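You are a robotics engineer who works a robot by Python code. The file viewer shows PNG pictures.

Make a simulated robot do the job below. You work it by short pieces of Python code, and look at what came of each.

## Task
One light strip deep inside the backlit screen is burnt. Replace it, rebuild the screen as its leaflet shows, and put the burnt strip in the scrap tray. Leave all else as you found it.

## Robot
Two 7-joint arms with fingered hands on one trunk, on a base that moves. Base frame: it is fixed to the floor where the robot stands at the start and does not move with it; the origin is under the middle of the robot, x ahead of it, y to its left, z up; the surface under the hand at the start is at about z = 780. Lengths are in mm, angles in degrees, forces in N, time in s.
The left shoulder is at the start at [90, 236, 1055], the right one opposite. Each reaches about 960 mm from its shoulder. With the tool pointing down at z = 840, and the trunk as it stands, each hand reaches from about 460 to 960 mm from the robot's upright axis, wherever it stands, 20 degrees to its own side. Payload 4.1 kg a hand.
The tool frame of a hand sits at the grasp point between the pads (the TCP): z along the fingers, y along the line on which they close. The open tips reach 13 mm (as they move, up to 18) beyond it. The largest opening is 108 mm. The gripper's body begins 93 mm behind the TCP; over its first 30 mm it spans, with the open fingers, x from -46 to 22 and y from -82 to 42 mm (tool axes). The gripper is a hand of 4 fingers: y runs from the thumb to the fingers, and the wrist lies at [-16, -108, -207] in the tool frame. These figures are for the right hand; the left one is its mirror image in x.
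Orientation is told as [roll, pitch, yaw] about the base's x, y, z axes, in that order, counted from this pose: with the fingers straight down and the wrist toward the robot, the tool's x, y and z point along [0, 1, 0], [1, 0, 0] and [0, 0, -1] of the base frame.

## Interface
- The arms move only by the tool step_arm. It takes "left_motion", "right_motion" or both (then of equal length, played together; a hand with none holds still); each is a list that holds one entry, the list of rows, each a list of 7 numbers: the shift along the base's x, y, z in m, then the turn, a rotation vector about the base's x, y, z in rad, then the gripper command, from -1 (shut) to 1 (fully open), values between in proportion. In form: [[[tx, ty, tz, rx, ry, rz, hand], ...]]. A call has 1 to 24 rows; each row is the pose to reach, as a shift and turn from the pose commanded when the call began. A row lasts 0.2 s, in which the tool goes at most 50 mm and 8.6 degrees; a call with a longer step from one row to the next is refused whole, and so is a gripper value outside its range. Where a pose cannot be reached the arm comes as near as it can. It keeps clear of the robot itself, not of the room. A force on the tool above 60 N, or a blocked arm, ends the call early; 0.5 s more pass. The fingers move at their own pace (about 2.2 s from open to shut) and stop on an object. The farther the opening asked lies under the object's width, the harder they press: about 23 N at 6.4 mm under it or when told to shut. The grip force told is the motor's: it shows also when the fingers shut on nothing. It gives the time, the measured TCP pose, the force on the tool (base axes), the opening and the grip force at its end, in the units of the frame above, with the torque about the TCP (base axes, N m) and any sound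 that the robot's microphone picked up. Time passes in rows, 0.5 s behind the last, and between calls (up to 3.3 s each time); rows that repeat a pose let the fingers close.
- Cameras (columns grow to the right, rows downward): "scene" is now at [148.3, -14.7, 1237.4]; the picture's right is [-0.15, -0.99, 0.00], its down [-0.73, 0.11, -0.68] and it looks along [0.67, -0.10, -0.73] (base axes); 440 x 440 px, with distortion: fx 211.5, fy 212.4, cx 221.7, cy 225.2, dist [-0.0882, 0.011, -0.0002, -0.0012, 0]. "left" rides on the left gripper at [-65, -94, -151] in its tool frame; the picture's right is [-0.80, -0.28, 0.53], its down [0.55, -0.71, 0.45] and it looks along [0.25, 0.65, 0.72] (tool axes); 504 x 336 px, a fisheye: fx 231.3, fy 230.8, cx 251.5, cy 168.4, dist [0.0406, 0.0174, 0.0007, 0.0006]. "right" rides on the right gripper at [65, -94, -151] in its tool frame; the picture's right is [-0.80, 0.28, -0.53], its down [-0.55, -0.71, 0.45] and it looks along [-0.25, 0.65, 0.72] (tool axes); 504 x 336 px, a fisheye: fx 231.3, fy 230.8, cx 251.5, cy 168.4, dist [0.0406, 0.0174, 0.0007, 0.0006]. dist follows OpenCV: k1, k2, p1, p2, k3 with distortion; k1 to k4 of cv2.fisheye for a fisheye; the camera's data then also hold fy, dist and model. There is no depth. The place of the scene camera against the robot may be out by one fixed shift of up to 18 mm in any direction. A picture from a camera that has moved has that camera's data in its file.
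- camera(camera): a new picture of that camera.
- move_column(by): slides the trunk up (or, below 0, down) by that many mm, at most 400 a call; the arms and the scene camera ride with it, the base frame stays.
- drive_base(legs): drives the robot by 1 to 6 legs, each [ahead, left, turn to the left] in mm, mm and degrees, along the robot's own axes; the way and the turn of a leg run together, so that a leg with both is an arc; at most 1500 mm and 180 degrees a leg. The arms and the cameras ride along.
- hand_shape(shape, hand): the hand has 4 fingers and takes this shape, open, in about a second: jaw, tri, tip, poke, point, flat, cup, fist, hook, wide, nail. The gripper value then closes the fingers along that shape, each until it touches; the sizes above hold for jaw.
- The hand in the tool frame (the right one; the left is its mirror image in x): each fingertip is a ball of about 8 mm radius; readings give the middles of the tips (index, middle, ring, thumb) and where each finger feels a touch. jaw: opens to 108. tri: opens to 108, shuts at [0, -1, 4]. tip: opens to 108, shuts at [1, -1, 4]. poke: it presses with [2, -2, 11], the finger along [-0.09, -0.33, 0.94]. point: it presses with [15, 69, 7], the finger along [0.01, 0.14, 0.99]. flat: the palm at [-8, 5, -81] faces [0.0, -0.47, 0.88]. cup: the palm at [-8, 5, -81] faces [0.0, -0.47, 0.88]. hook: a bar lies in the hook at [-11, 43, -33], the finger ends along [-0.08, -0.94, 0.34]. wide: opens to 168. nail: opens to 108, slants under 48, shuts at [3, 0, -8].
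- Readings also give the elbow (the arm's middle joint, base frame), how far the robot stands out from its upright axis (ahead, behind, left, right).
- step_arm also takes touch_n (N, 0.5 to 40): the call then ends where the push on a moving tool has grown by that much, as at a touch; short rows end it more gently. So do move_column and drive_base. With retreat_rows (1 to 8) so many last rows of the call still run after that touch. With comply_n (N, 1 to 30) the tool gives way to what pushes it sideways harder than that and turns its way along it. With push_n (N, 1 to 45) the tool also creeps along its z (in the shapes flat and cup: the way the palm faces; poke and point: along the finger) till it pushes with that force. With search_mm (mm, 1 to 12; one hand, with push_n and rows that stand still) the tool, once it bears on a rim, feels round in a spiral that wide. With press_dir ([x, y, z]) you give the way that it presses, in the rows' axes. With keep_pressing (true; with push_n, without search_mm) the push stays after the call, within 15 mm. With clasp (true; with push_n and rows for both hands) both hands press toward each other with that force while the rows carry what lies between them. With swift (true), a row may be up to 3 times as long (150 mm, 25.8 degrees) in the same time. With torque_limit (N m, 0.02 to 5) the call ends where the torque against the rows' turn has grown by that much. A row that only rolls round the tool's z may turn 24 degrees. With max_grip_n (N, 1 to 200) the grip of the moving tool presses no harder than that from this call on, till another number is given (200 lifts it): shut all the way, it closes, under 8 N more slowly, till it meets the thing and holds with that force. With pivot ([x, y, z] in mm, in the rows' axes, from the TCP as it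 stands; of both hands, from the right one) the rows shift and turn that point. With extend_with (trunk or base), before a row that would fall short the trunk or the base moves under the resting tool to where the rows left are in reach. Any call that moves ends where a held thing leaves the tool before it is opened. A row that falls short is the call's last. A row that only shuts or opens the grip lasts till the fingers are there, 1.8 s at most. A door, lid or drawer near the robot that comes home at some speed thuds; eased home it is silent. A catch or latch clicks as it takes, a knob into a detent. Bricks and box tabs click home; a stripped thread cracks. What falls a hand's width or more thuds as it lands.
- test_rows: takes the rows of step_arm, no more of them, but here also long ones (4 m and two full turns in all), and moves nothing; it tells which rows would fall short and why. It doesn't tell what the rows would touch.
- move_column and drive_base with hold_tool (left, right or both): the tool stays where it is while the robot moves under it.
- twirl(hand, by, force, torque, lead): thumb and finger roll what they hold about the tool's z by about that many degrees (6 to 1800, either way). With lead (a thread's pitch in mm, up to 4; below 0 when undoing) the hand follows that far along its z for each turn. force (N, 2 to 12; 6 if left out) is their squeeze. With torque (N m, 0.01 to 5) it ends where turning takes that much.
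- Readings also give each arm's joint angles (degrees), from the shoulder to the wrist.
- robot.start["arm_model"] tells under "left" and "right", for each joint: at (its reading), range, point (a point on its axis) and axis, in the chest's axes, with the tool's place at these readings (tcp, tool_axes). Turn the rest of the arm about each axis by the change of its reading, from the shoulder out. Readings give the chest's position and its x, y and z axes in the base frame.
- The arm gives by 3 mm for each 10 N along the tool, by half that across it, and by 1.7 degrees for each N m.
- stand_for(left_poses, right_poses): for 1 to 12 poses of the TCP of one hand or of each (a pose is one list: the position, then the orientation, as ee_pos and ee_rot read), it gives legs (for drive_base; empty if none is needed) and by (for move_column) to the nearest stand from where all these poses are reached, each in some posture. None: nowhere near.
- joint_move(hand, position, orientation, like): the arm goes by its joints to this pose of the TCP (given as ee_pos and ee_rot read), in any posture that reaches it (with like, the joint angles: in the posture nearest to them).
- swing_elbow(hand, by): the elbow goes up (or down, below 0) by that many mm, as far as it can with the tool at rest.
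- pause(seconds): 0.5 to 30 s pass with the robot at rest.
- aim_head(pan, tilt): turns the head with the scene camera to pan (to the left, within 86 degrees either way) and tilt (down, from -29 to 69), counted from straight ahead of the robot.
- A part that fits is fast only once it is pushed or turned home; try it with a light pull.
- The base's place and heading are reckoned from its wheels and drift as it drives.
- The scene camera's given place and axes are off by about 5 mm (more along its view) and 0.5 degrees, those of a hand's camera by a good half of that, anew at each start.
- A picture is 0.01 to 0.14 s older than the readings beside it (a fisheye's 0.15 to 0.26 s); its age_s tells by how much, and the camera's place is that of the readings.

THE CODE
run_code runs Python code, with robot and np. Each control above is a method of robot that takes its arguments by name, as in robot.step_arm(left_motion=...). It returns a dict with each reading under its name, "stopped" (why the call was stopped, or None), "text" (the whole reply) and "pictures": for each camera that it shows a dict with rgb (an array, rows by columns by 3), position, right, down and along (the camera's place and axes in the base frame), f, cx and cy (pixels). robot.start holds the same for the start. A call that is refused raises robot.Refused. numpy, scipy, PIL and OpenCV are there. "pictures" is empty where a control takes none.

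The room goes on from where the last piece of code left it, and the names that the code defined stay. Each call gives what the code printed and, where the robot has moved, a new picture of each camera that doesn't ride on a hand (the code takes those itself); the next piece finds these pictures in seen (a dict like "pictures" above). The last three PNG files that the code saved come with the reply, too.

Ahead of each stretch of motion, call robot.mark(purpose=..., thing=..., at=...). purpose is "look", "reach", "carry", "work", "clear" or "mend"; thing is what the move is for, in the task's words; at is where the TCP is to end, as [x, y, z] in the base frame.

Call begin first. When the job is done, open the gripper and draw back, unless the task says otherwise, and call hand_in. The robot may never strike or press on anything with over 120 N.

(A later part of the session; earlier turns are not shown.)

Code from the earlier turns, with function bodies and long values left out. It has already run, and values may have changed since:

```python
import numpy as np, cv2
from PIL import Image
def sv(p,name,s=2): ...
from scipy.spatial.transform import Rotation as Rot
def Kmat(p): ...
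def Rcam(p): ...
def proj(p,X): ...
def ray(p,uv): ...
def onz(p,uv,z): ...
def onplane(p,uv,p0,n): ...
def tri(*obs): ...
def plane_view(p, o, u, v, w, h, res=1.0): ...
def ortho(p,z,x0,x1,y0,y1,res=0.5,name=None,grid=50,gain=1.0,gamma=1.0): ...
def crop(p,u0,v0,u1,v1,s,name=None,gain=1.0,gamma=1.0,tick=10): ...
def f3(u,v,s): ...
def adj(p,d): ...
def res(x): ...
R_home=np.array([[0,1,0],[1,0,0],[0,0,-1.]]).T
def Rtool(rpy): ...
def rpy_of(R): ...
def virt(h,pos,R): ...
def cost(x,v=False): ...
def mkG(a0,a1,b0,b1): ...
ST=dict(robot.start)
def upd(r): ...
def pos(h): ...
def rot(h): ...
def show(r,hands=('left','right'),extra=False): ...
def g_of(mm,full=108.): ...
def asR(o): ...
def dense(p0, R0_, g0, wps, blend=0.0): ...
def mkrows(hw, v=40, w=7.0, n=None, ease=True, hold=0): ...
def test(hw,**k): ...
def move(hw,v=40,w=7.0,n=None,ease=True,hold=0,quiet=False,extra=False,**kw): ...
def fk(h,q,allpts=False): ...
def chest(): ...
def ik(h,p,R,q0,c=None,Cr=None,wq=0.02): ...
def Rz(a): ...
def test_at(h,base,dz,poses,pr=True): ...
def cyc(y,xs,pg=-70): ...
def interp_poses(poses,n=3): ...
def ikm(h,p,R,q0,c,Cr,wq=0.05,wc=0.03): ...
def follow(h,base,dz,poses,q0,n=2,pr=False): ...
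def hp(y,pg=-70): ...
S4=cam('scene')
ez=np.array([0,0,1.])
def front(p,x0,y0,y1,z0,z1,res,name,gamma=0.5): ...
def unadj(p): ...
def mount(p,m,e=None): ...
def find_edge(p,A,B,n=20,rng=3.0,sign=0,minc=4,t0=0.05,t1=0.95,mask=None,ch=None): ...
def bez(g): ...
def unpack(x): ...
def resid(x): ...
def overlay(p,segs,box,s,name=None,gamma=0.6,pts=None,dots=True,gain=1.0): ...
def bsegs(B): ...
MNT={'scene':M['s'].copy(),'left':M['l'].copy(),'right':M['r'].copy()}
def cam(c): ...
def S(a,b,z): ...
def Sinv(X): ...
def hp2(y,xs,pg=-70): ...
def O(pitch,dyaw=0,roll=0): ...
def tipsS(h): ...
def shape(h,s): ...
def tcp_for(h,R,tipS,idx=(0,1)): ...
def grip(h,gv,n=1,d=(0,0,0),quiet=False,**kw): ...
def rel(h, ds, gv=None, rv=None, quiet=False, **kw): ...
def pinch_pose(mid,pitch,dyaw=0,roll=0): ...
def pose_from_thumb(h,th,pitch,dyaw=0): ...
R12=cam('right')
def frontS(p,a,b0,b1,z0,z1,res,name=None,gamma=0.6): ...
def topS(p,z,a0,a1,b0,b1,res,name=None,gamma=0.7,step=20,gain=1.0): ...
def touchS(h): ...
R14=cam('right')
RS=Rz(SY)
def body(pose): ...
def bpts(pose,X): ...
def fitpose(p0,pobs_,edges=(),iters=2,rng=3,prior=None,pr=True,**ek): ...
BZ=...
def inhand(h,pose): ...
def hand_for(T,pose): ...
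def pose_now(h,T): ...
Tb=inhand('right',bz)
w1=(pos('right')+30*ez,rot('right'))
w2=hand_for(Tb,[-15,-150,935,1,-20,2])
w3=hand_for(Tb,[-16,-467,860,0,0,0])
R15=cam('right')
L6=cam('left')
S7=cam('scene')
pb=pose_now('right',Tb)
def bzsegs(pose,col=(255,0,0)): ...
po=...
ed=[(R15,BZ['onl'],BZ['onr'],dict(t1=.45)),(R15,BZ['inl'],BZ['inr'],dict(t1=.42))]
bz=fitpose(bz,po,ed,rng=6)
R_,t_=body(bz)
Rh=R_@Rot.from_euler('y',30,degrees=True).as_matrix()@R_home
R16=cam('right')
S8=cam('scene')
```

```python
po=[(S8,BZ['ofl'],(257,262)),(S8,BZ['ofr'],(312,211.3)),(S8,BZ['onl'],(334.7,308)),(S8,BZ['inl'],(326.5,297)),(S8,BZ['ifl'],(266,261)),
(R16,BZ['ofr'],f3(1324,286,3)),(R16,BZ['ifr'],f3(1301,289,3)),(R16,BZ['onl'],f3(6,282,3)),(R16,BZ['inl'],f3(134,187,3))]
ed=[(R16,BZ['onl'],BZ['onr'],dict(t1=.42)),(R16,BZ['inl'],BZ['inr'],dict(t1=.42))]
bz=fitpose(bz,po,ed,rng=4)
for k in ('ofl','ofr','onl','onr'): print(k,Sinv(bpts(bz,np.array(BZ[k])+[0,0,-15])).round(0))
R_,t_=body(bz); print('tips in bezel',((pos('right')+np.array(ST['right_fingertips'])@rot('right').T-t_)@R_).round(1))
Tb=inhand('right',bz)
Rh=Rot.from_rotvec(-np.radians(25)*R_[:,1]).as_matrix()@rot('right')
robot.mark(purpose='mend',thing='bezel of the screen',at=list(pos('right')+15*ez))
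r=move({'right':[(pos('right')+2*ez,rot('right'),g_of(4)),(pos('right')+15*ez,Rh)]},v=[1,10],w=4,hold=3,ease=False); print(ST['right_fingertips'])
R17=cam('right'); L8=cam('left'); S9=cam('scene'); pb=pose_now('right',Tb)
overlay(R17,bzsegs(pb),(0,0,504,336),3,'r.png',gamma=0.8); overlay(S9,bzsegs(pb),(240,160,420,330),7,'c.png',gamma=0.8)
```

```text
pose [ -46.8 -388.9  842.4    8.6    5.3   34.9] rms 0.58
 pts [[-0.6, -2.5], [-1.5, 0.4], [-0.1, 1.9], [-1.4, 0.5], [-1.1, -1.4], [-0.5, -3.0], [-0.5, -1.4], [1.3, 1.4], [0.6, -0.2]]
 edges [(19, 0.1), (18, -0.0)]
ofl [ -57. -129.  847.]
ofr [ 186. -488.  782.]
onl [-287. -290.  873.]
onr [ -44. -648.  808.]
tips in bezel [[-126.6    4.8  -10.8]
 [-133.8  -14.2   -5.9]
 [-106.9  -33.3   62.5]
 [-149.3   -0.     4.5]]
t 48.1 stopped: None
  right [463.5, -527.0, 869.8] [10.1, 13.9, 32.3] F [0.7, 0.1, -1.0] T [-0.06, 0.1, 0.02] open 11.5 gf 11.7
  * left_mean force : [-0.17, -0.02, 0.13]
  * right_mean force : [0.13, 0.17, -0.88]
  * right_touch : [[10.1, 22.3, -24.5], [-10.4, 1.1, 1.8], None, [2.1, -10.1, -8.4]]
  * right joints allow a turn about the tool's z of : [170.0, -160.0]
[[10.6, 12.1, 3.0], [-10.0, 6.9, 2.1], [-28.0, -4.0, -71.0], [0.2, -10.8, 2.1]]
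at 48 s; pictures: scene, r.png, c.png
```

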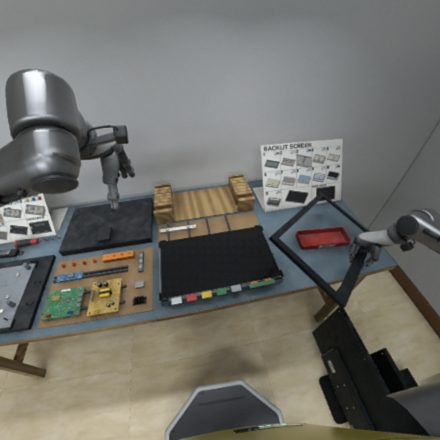

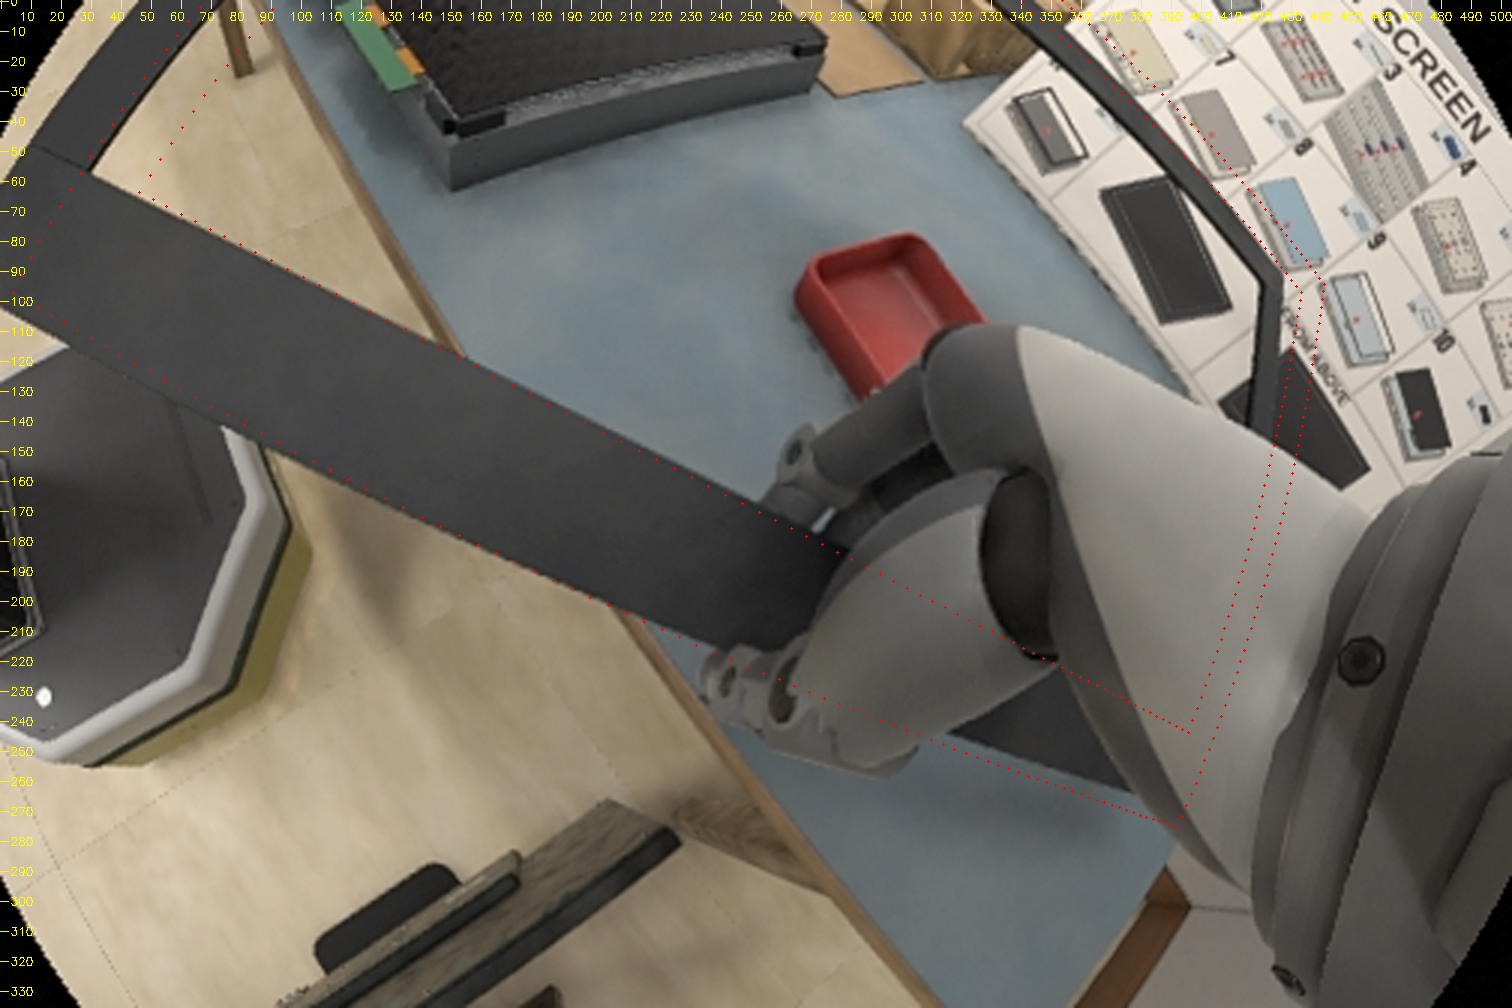

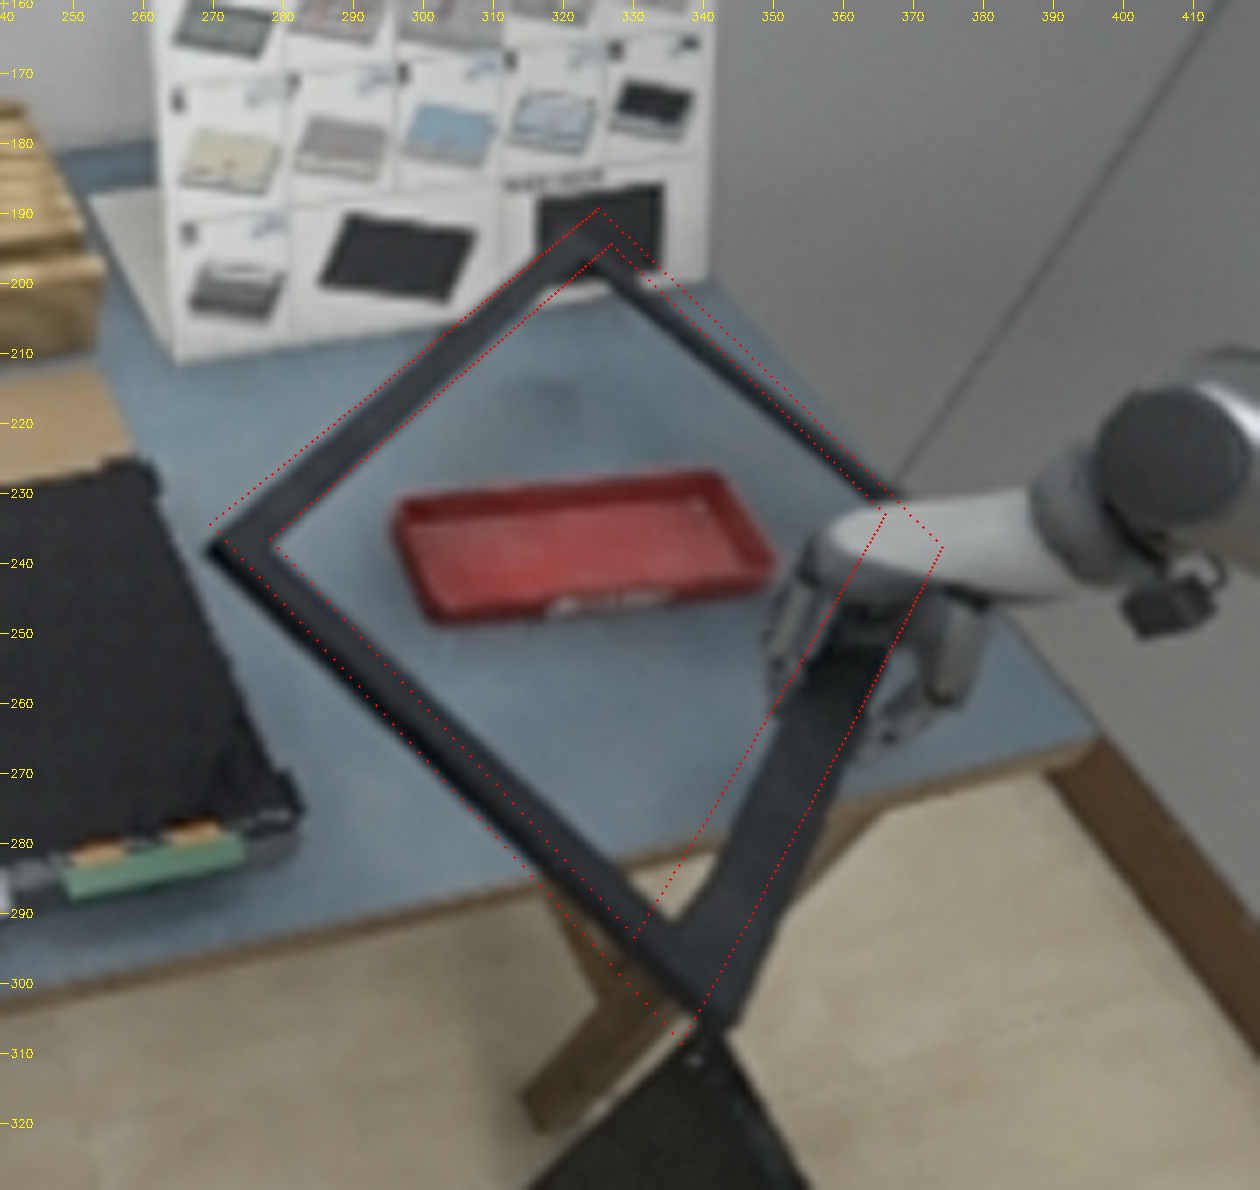

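```python
po=[(S9,BZ['ofl'],(270.5,237.3)),(S9,BZ['ifl'],(278.5,237.5)),(S9,BZ['onl'],(343,305)),(S9,BZ['inl'],(335.8,291.3)),
(R17,BZ['ofr'],f3(1284,277,3)),(R17,BZ['ifr'],f3(1260,284,3)),(R17,BZ['inl'],f3(90,170,3))]
ed=[(R17,BZ['onl'],BZ['onr'],dict(t1=.42)),(R17,BZ['inl'],BZ['inr'],dict(t1=.42)),(R17,BZ['ofl'],BZ['ofr'],dict(t0=.5)),(S9,BZ['ofl'],BZ['ofr'],dict(t1=.7))]
bz=fitpose(pb,po,ed,rng=4)
R_,t_=body(bz); print('tips in bezel',((pos('right')+np.array(ST['right_fingertips'])@rot('right').T-t_)@R_).round(1))
Tb=inhand('right',bz)
w1=hand_for(Tb,[-28,-440,915,4,-12,15]); w2=hand_for(Tb,[-20,-465,852,0,-1,0])
print(w1[0].round(0),w2[0].round(0),rpy_of(w2[1]).round(0))
robot.mark(purpose='carry',thing='bezel of the screen',at=list(w2[0]))
r=move({'right':[w1,w2]},v=15,w=4,hold=2)
R18=cam('right'); L9=cam('left'); S10=cam('scene'); pb=pose_now('right',Tb)
overlay(R18,bzsegs(pb),(0,0,504,336),3,'r.png',gamma=0.8); overlay(S10,bzsegs(pb),(240,170,420,320),7,'c.png',gamma=0.8)
```

```text
pose [ -50.2 -397.8  914.5   11.6  -16.4   33.1] rms 0.5
 pts [[-0.9, -1.3], [-0.2, 0.4], [-0.2, 2.7], [-1.1, 1.4], [-0.8, -1.0], [0.6, -0.7], [4.5, 3.0]]
 edges [(19, 0.2), (20, -0.0), (17, 0.0), (20, -0.4)]
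tips in bezel [[-128.7    6.1  -14.5]
 [-136.   -13.3   -9.8]
 [-112.9  -30.3   60.6]
 [-149.6   -0.2   -2.1]]
[ 466. -533.  881.] [ 464. -523.  844.] [-4. 28. -8.]
t 51.4 stopped: None
  right [466.9, -521.8, 842.9] [-4.3, 27.4, -7.1] F [0.0, 0.3, -1.7] T [-0.02, 0.13, 0.03] open 10.8 gf 12.2
  * left_mean force : [0.04, -0.25, -0.03]
  * right_mean force : [-0.2, -0.01, -1.32]
  * right_touch : [[11.0, 22.2, -25.0], [-11.5, 1.3, 2.1], None, [2.5, -9.4, -7.9]]
  * right joints allow a turn about the tool's z of : [140.0, -130.0]
at 51 s; pictures: scene, r.png, c.png
```

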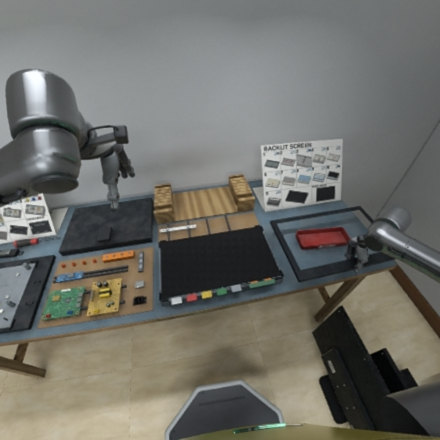

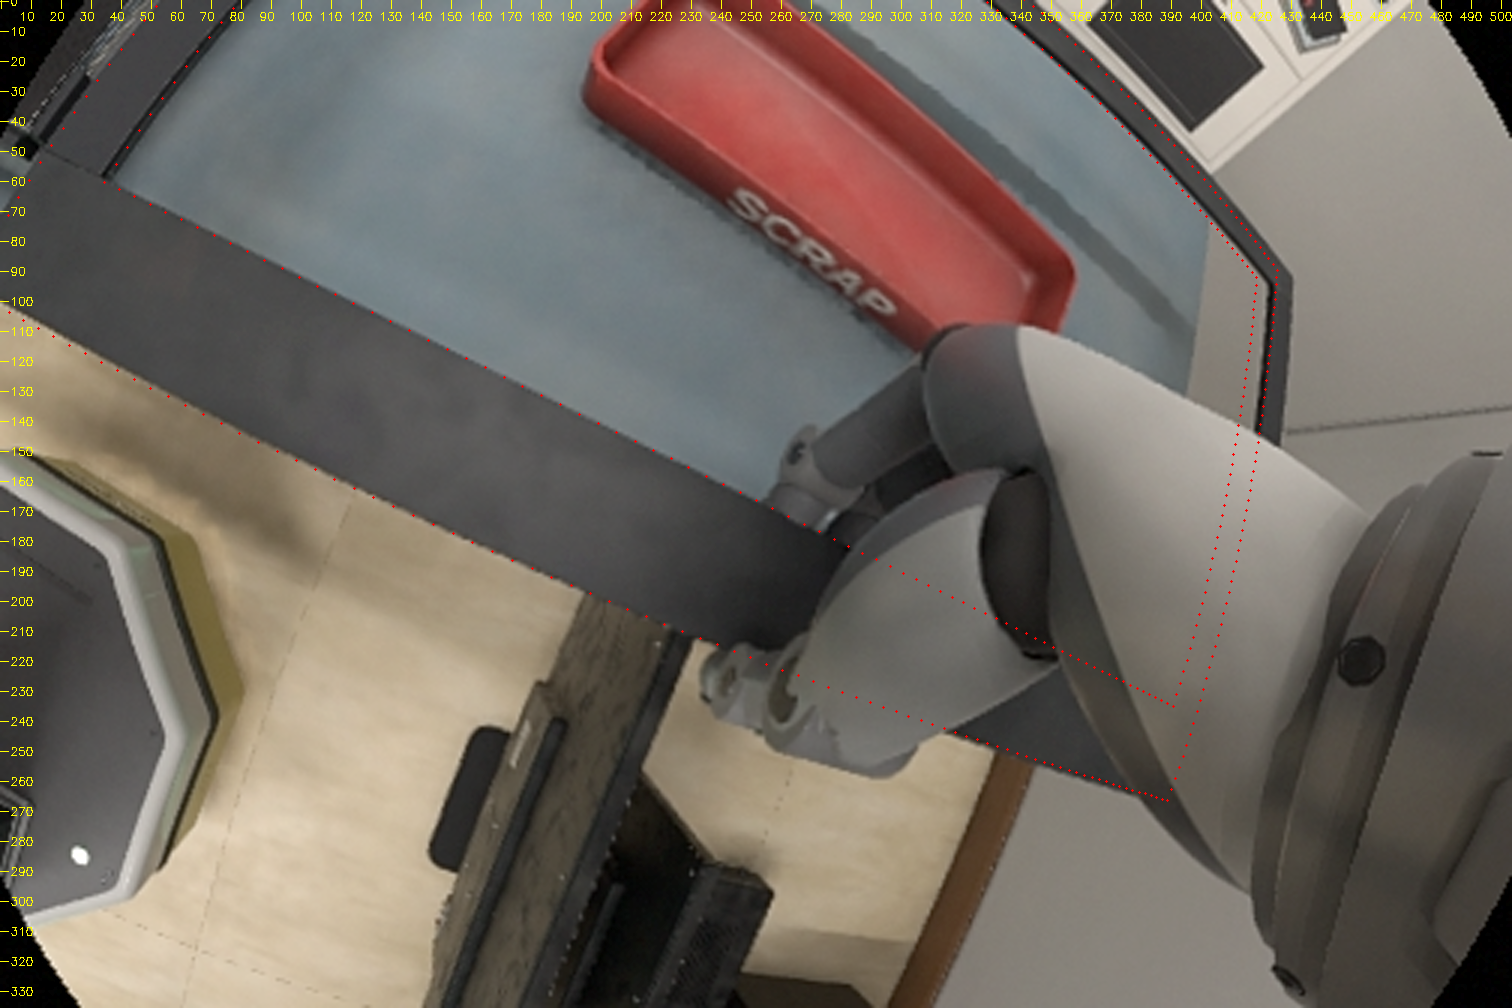

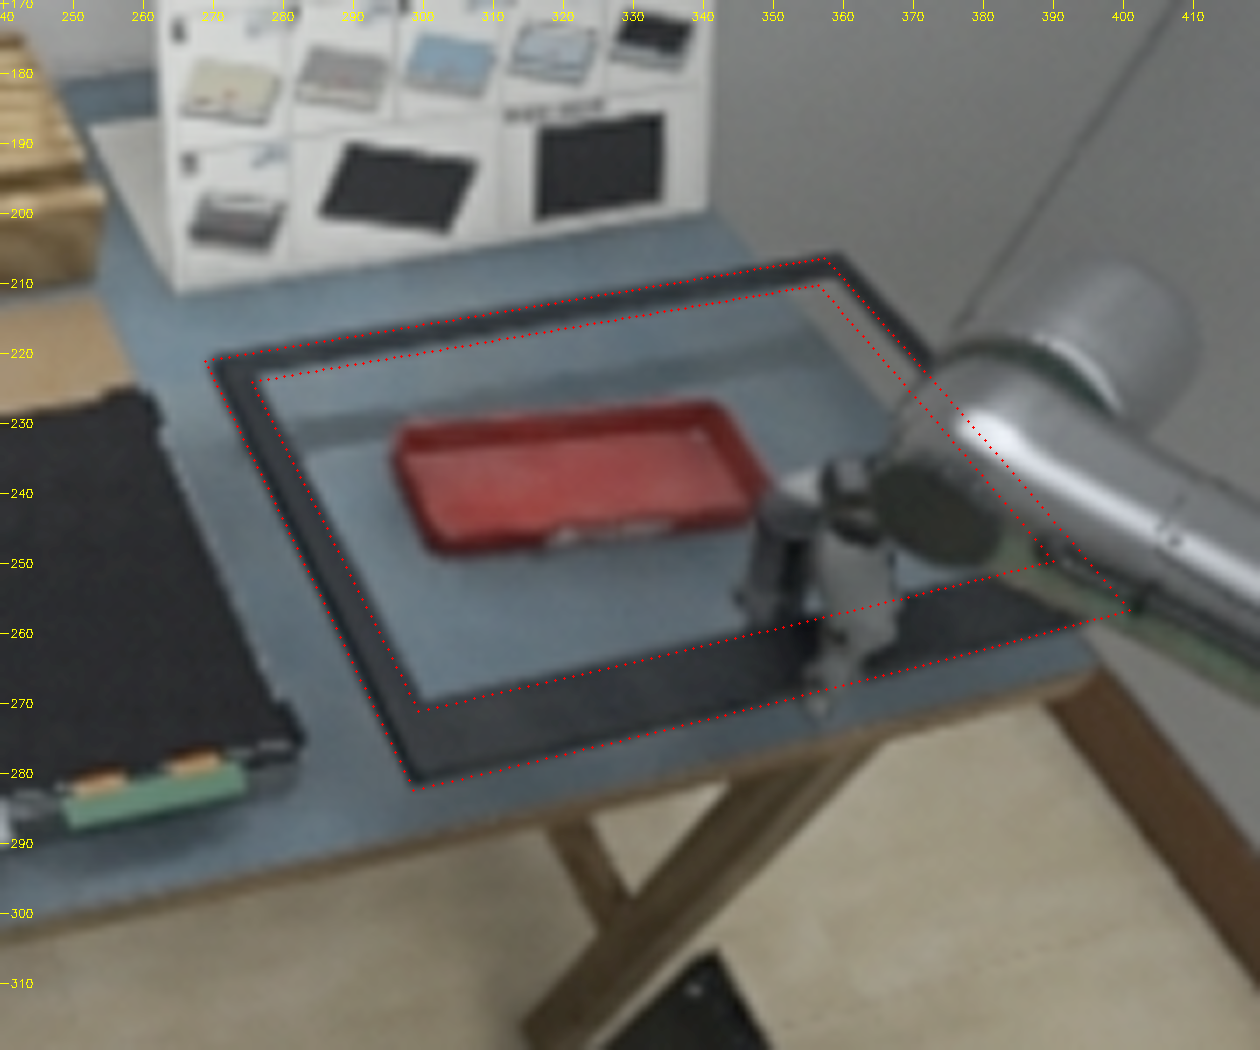

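```python
ed=[(R18,BZ['onl'],BZ['onr'],dict(t1=.42)),(R18,BZ['inl'],BZ['inr'],dict(t1=.42)),(R18,BZ['ofl'],BZ['ofr'],dict(t0=.5)),(S10,BZ['ofl'],BZ['ofr']),(S10,BZ['ifl'],BZ['inl']),(S10,BZ['inl'],BZ['inr'],dict(t1=.4))]
bz=fitpose(pb,[(R18,BZ['ofr'],f3(1293,278,3)),(R18,BZ['inl'],f3(104,176,3)),(S10,BZ['ofr'],(359.3,205.5))],ed,rng=3)
Tb=inhand('right',bz)
w1=hand_for(Tb,[-22,-464,812,0,1.8,0]); w2=hand_for(Tb,[-22,-464,794,0,1.8,0])
robot.mark(purpose='carry',thing='bezel of the screen',at=list(w2[0]))
r=move({'right':[w1,w2]},v=[12,3],w=3,ease=False,touch_n=2.5); print(tipsS('right'))
pb=pose_now('right',Tb); print(pb)
R19=cam('right'); overlay(R19,bzsegs(pb),(0,0,504,336),3,'r.png',gamma=0.8)
```

```text
pose [ -18.1 -466.8  853.8   -1.    -1.2    0.1] rms 0.63
 pts [[-0.5, -0.4], [5.0, 3.0], [0.1, 0.0]]
 edges [(20, 0.1), (20, -0.2), (17, -0.1), (20, 0.1), (20, -0.0), (20, 0.8)]
t 54.5 stopped: stopped in row 9 (right hand): the force on the tool changed by as much as was asked; the commanded pose now lies on the row's line, as far along as the tool got
  right [461.0, -517.7, 796.2] [-4.1, 30.6, -7.4] F [0.4, 1.0, 1.1] T [0.01, 0.1, 0.01] open 11.6 gf 12.4
  * right_touch : [[11.6, 21.7, -25.4], [-11.4, 1.4, 1.5], None, [1.4, -10.2, -8.5]]
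  * right joints allow a turn about the tool's z of : [160.0, -110.0]
  * stopped in row 9 (right hand) : the force on the tool changed by as much as was asked; the commanded pose now lies on the row's line, as far along as the tool got
[[-152.6 -453.7  787.2]
 [-159.  -472.4  791.5]
 [-133.5 -490.2  860.9]
 [-172.4 -459.5  799.9]]
[ -23.32 -463.42  799.58   -0.26    1.91   -0.26]
at 55 s; pictures: scene, r.png
```

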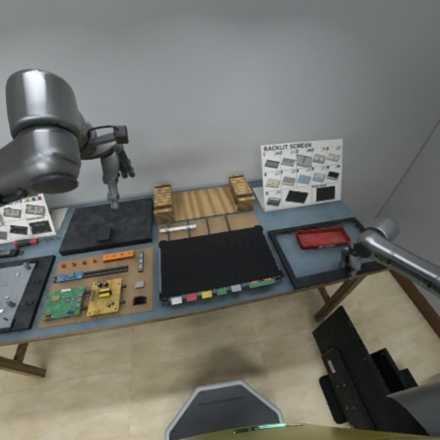

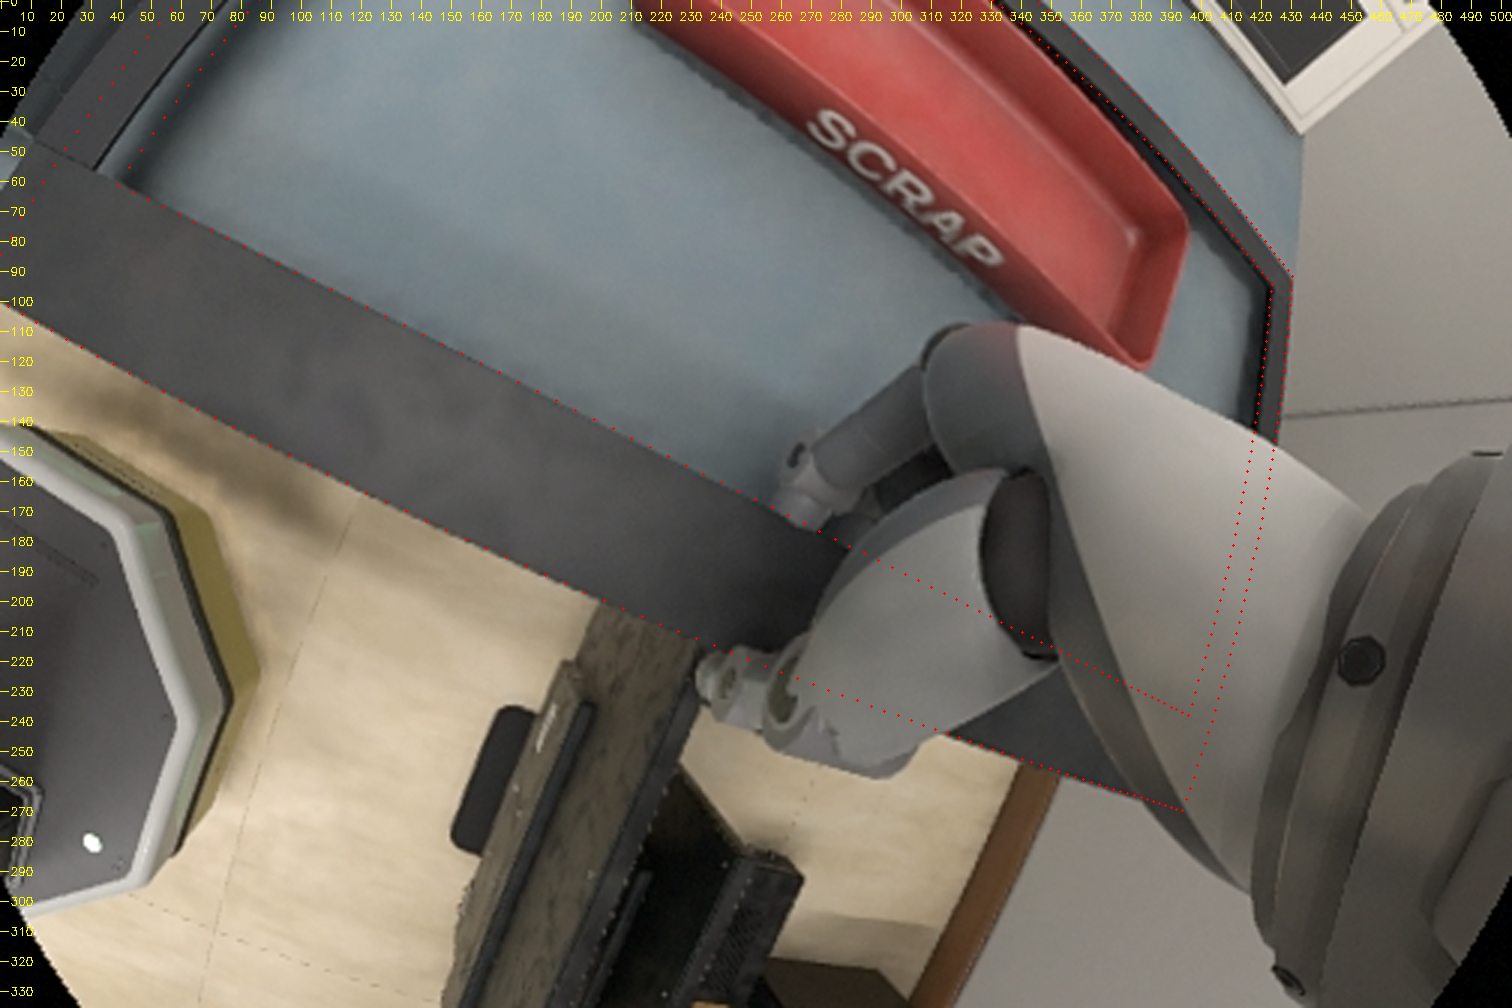

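```python
w=[(*pinch_pose((-157,-462,796),17,-5,-2),g_of(26)),(*pinch_pose((-147,-462,791.5),3,0,0),g_of(50)),(*pinch_pose((-147,-462,792),2,0,0),g_of(54)),(*pinch_pose((-149,-455,825),-4,0,0),g_of(54))]
robot.mark(purpose='clear',thing='bezel of the screen',at=list(w[-1][0]))
r=move({'right':w},v=[4,4,0.5,17],w=5,ease=False,hold=1,max_grip_n=200); print(tipsS('right'))
R20=cam('right'); S11=cam('scene'); L10=cam('left')
pb=[-22,-464,794.3,0,0,0]
overlay(R20,bzsegs(pb),(0,0,504,336),3,'r.png',gamma=0.8); overlay(S11,bzsegs(pb),(240,170,420,320),7,'c.png',gamma=0.8)
```

```text
t 57.0 stopped: None
  right [472.2, -510.0, 829.8] [0.2, -4.2, 3.6] F [-0.1, 0.3, -0.2] T [-0.01, -0.01, 0.02] open 54.2 gf 0.1
  * right joints allow a turn about the tool's z of : [240.0, -20.0]
[[-114.8 -445.1  828.5]
 [-115.5 -464.3  828.7]
 [-162.9 -481.6  889.2]
 [-184.6 -457.4  823.8]]
at 57 s; pictures: scene, r.png, c.png
```

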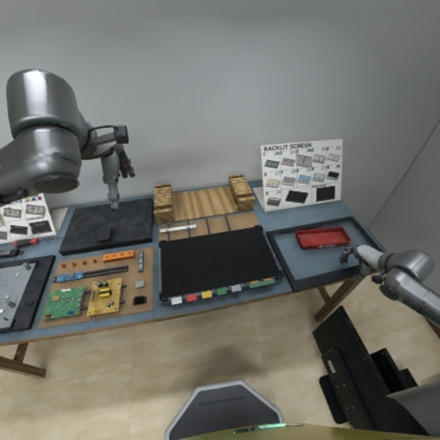

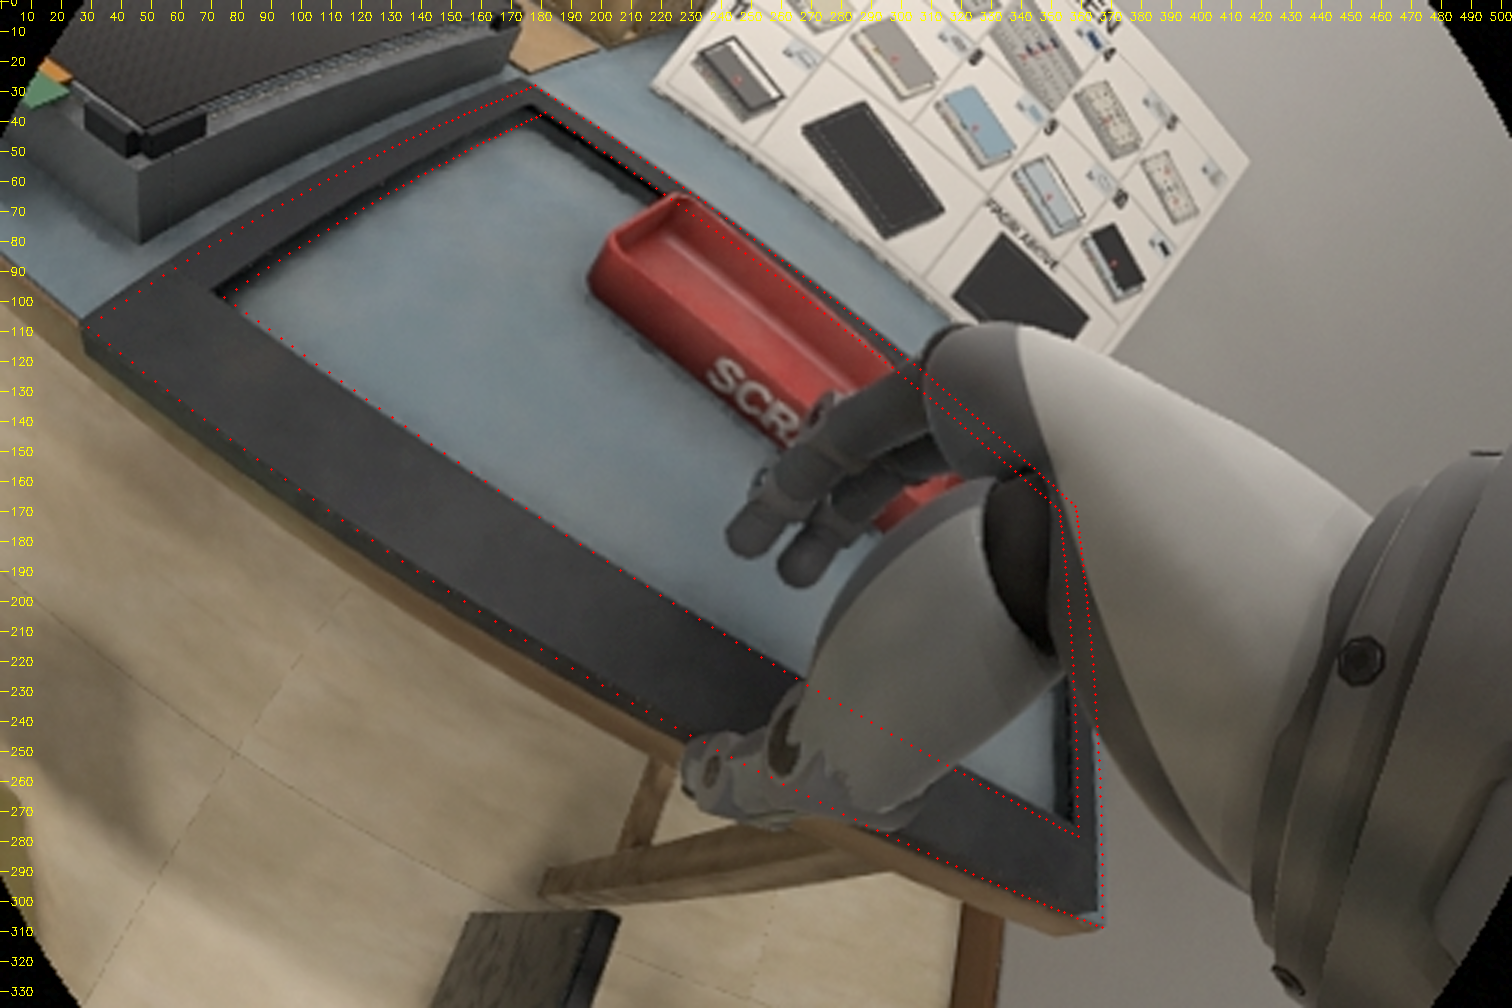

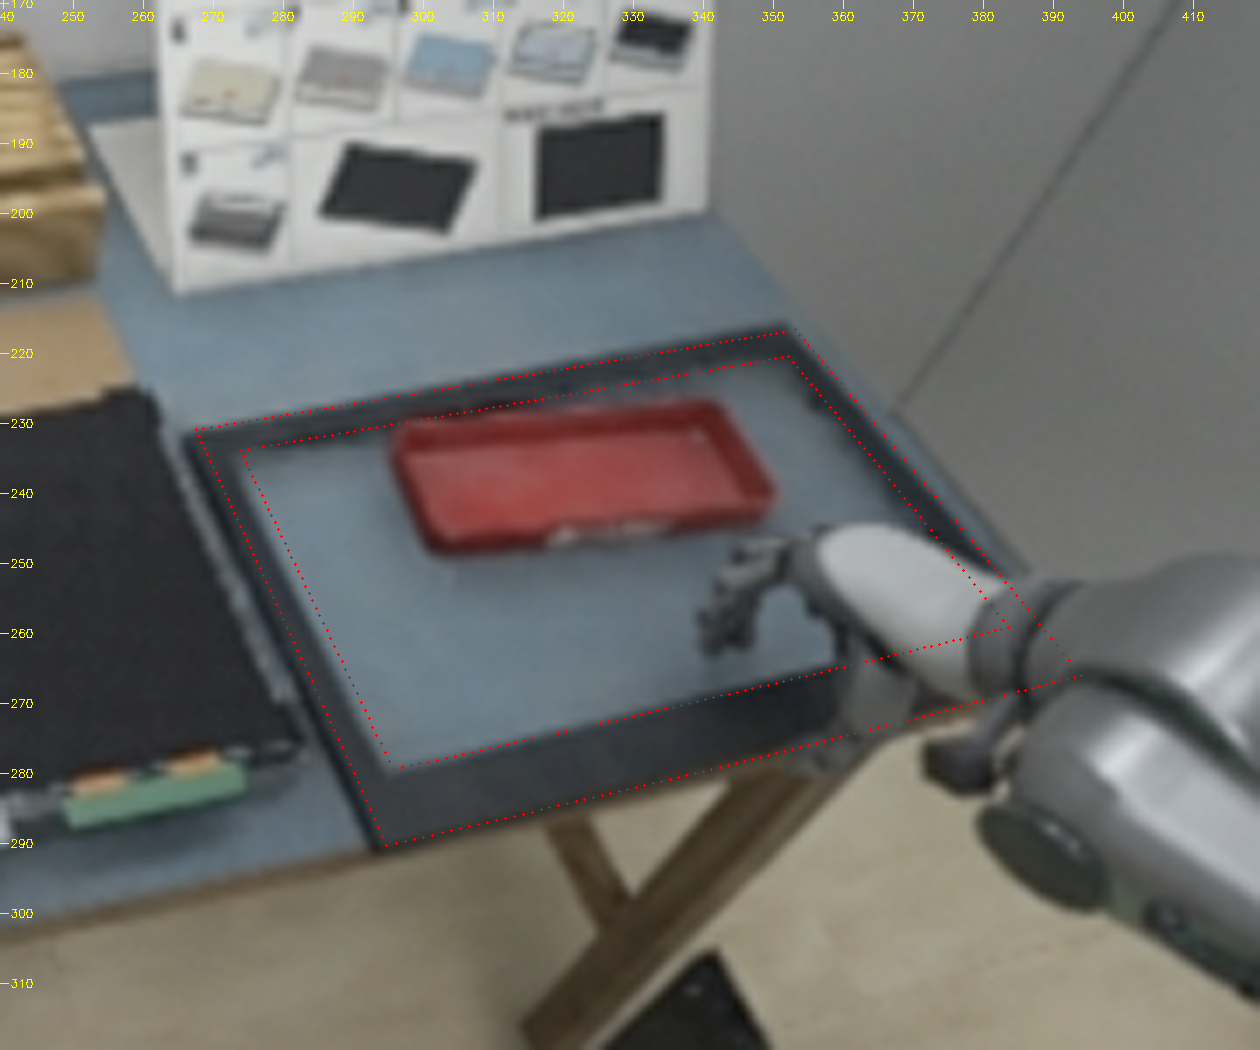

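```python
crop(R20,0,0,110,90,13,'c.png',gamma=0.5)
crop(R17,105,0,285,70,8,'d.png',gamma=0.5)
topS(L10,822,-160,160,-240,240,0.33,'e.png',gamma=0.55)
```

```text
at 57 s; pictures: c.png, d.png, e.png
```

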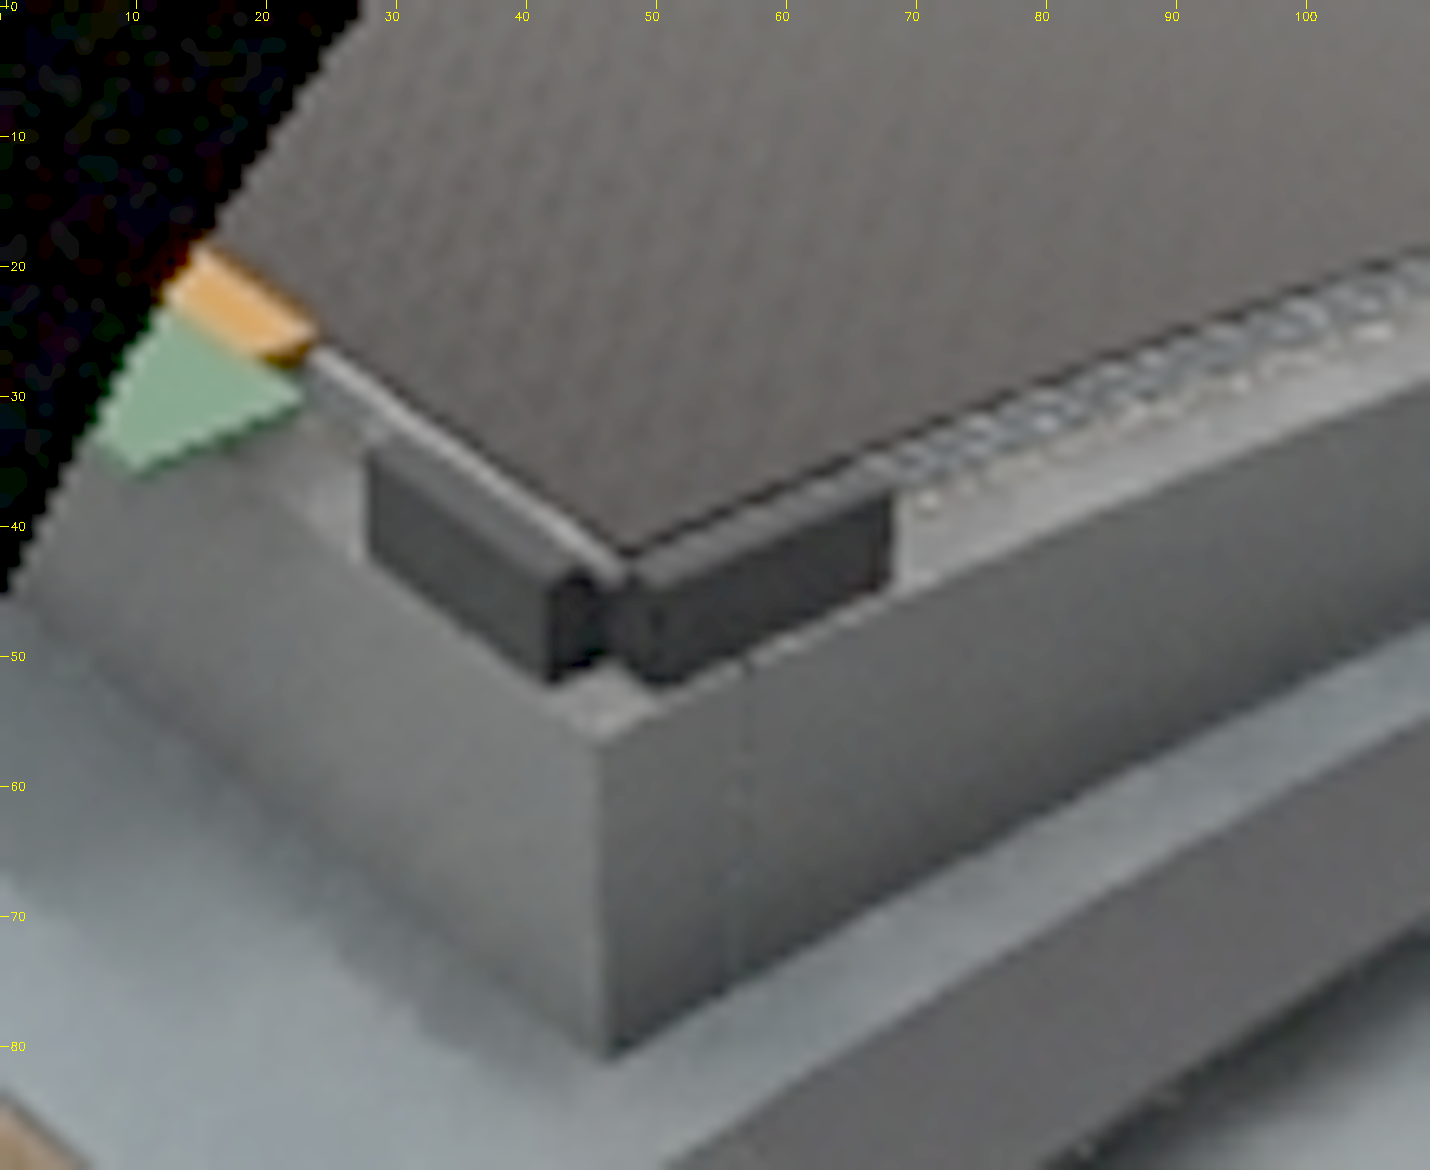

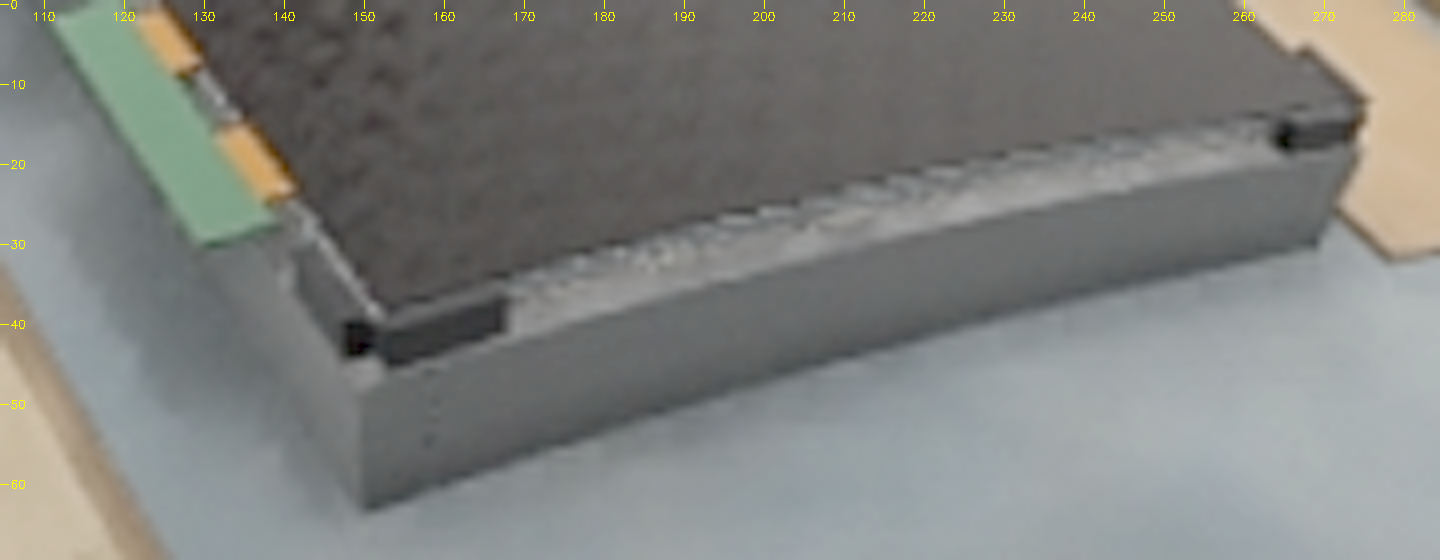

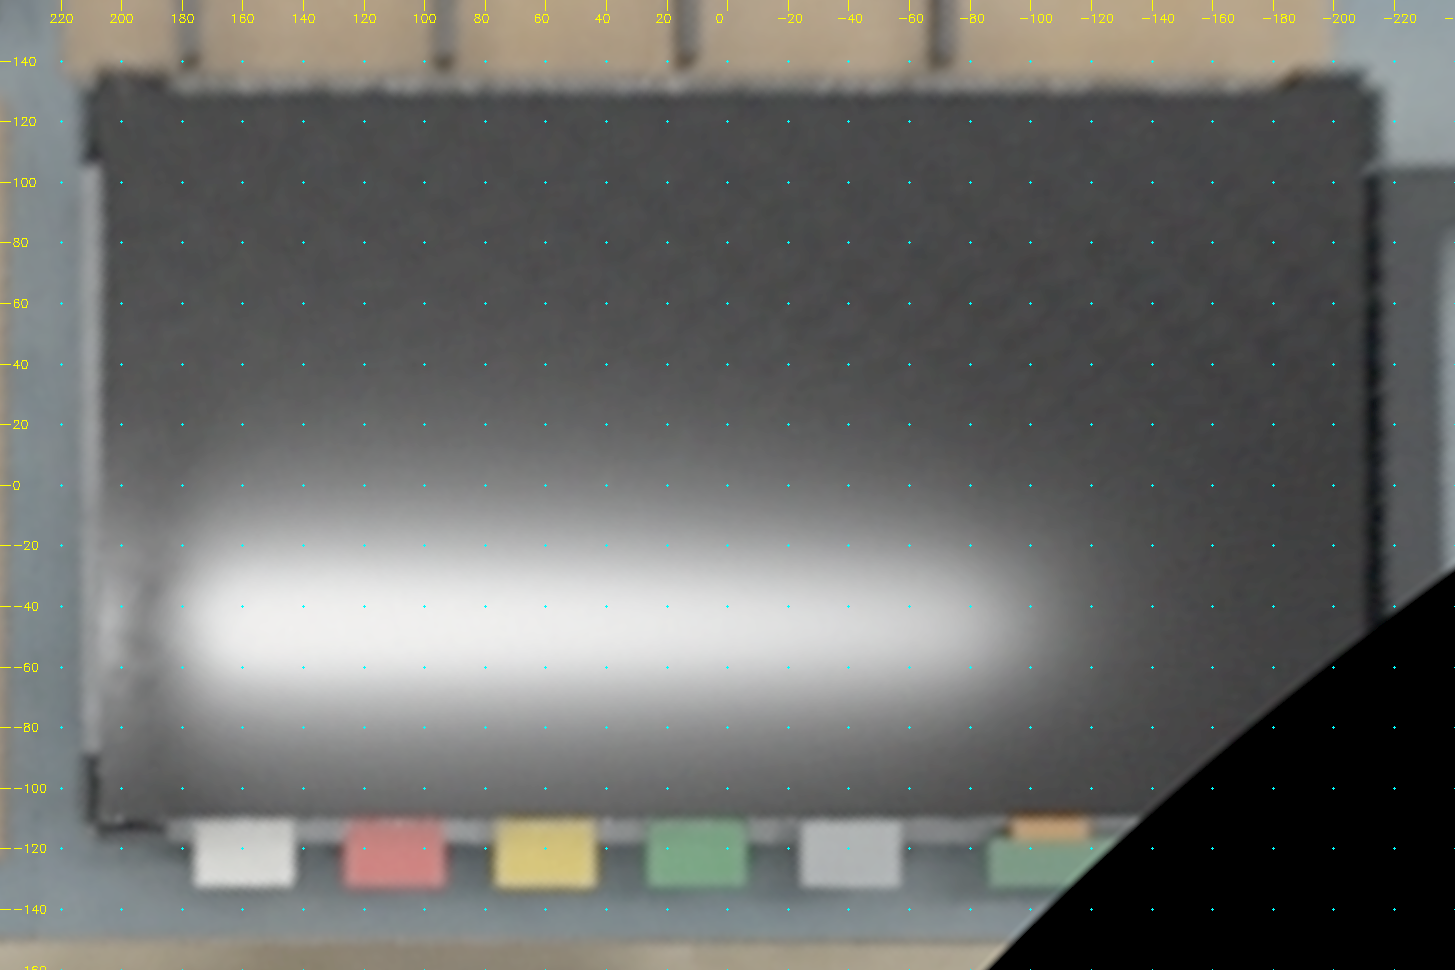

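```python
def f35(u,v,u0=0,v0=30,s=3.5): return ((u+.5)/s-.5+u0,(v+.5)/s-.5+v0)
T={'wL':((99,252),(151,371)),'wR':((202,333),(236,434)),'rL':((265,373),(288,470)),'rR':((392,460),(388,540)),'yL':((467,503),(448,576)),'yR':((603,596),(556,646)),'gL':((683,633),(617,680))}
for k,(a,b) in T.items():
    X,e=tri((R12,f35(*a)),(R14,f3(*b,3))); print(k,Sinv(X).round(1),e)
for k,o in {'pcbL':[(R14,f3(932,833,3)),(L10,proj(L10,S(-133,-86,822)))],'pcbR':[(R14,f3(1088,903,3)),(R20,(9.5,36)),(R17,(130,30.3))],'lcdNR':[(R20,(48,42)),(R17,(153,38.5))],'rimNR':[(R20,(46,56.3)),(R17,(150,48))],'footNR':[(R20,(46.5,81)),(R17,(150.3,63.5))],'guideNR':[(R20,(68.3,37.3)),(R17,(168,36.3))]}.items():
    X,e=tri(*o); print(k,Sinv(X).round(1),e)
w=[(S(-175,-330,880),O(-35),g_of(35)),(S(-175,-170,850),O(-60),g_of(20)),(*pinch_pose((-156,-104,823),-68),g_of(16))]
test({'right':w},v=40,w=7)
```

```text
wL [-135.1  176.7  813.3] [1.2, 1.2]
wR [-133.7  145.3  812.1] [0.7, 0.7]
rL [-134.   127.2  813.8] [0.9, 0.9]
rR [-134.1   94.3  814.5] [0.6, 0.6]
yL [-133.9   76.5  816. ] [0.7, 0.7]
yR [-133.7   43.5  814.6] [0.8, 0.8]
gL [-134.6   25.8  817.7] [1.0, 1.0]
pcbL [-133.2  -85.9  823. ] [0.5, 0.5]
pcbR [-133.8 -175.9  823.1] [0.8, 1.3, 0.5]
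lcdNR [-110.9 -206.8  821.2] [0.5, 0.5]
rimNR [-118.7 -213.8  811.6] [0.6, 0.6]
footNR [-119.  -213.9  780.3] [1.0, 1.0]
guideNR [ -90.8 -214.1  823.2] [0.8, 0.8]
12 rows; every row is in reach
right fingertips at the last pose, as now bent (base frame): [[460.0, -152.0, 855.0], [461.0, -171.0, 855.0], [387.0, -192.0, 839.0], [434.0, -165.0, 790.0]]
at 57 s; pictures: scene
```

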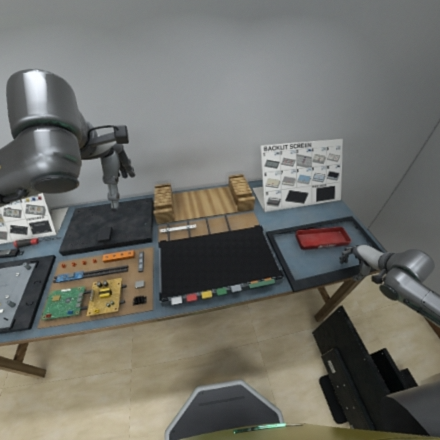

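```python
w=[(S(-175,-330,870),O(-35),g_of(35)),(S(-178,-170,845),O(-60),g_of(20)),(*pinch_pose((-152,-100,824),-68),g_of(16))]
robot.mark(purpose='reach',thing='LCD panel of the screen',at=list(w[-1][0]))
r=move({'right':w},v=[45,45,30],w=7.5,hold=1,extra=True); print(tipsS('right'))
R21=cam('right'); sv(R21,'r.png',3); frontS(R21,-134,-190,200,790,850,0.27,'c.png')
```

```text
t 60.7 stopped: None
  right [446.0, -158.0, 823.8] [0.4, -67.6, 2.9] F [-0.4, 0.5, 0.2] T [0.02, 0.0, 0.0] open 18.1 gf 0.0
    tips [[9.8, 14.5, 4.1], [-9.6, 15.5, 4.7], [-26.9, -8.0, -60.2], [0.0, -17.4, 3.2]] q [-29.8, -1.8, -22.4, 100.3, 8.5, 32.5, -18.5] elb [-95.0, -208.3, 944.6]
  * right joints allow a turn about the tool's z of : [0.0, -230.0]
[[-146.4  -91.8  835.7]
 [-145.5 -111.2  836.3]
 [-214.5 -128.3  839.3]
 [-159.4 -101.5  806.5]]
at 61 s; pictures: scene, r.png, c.png
```

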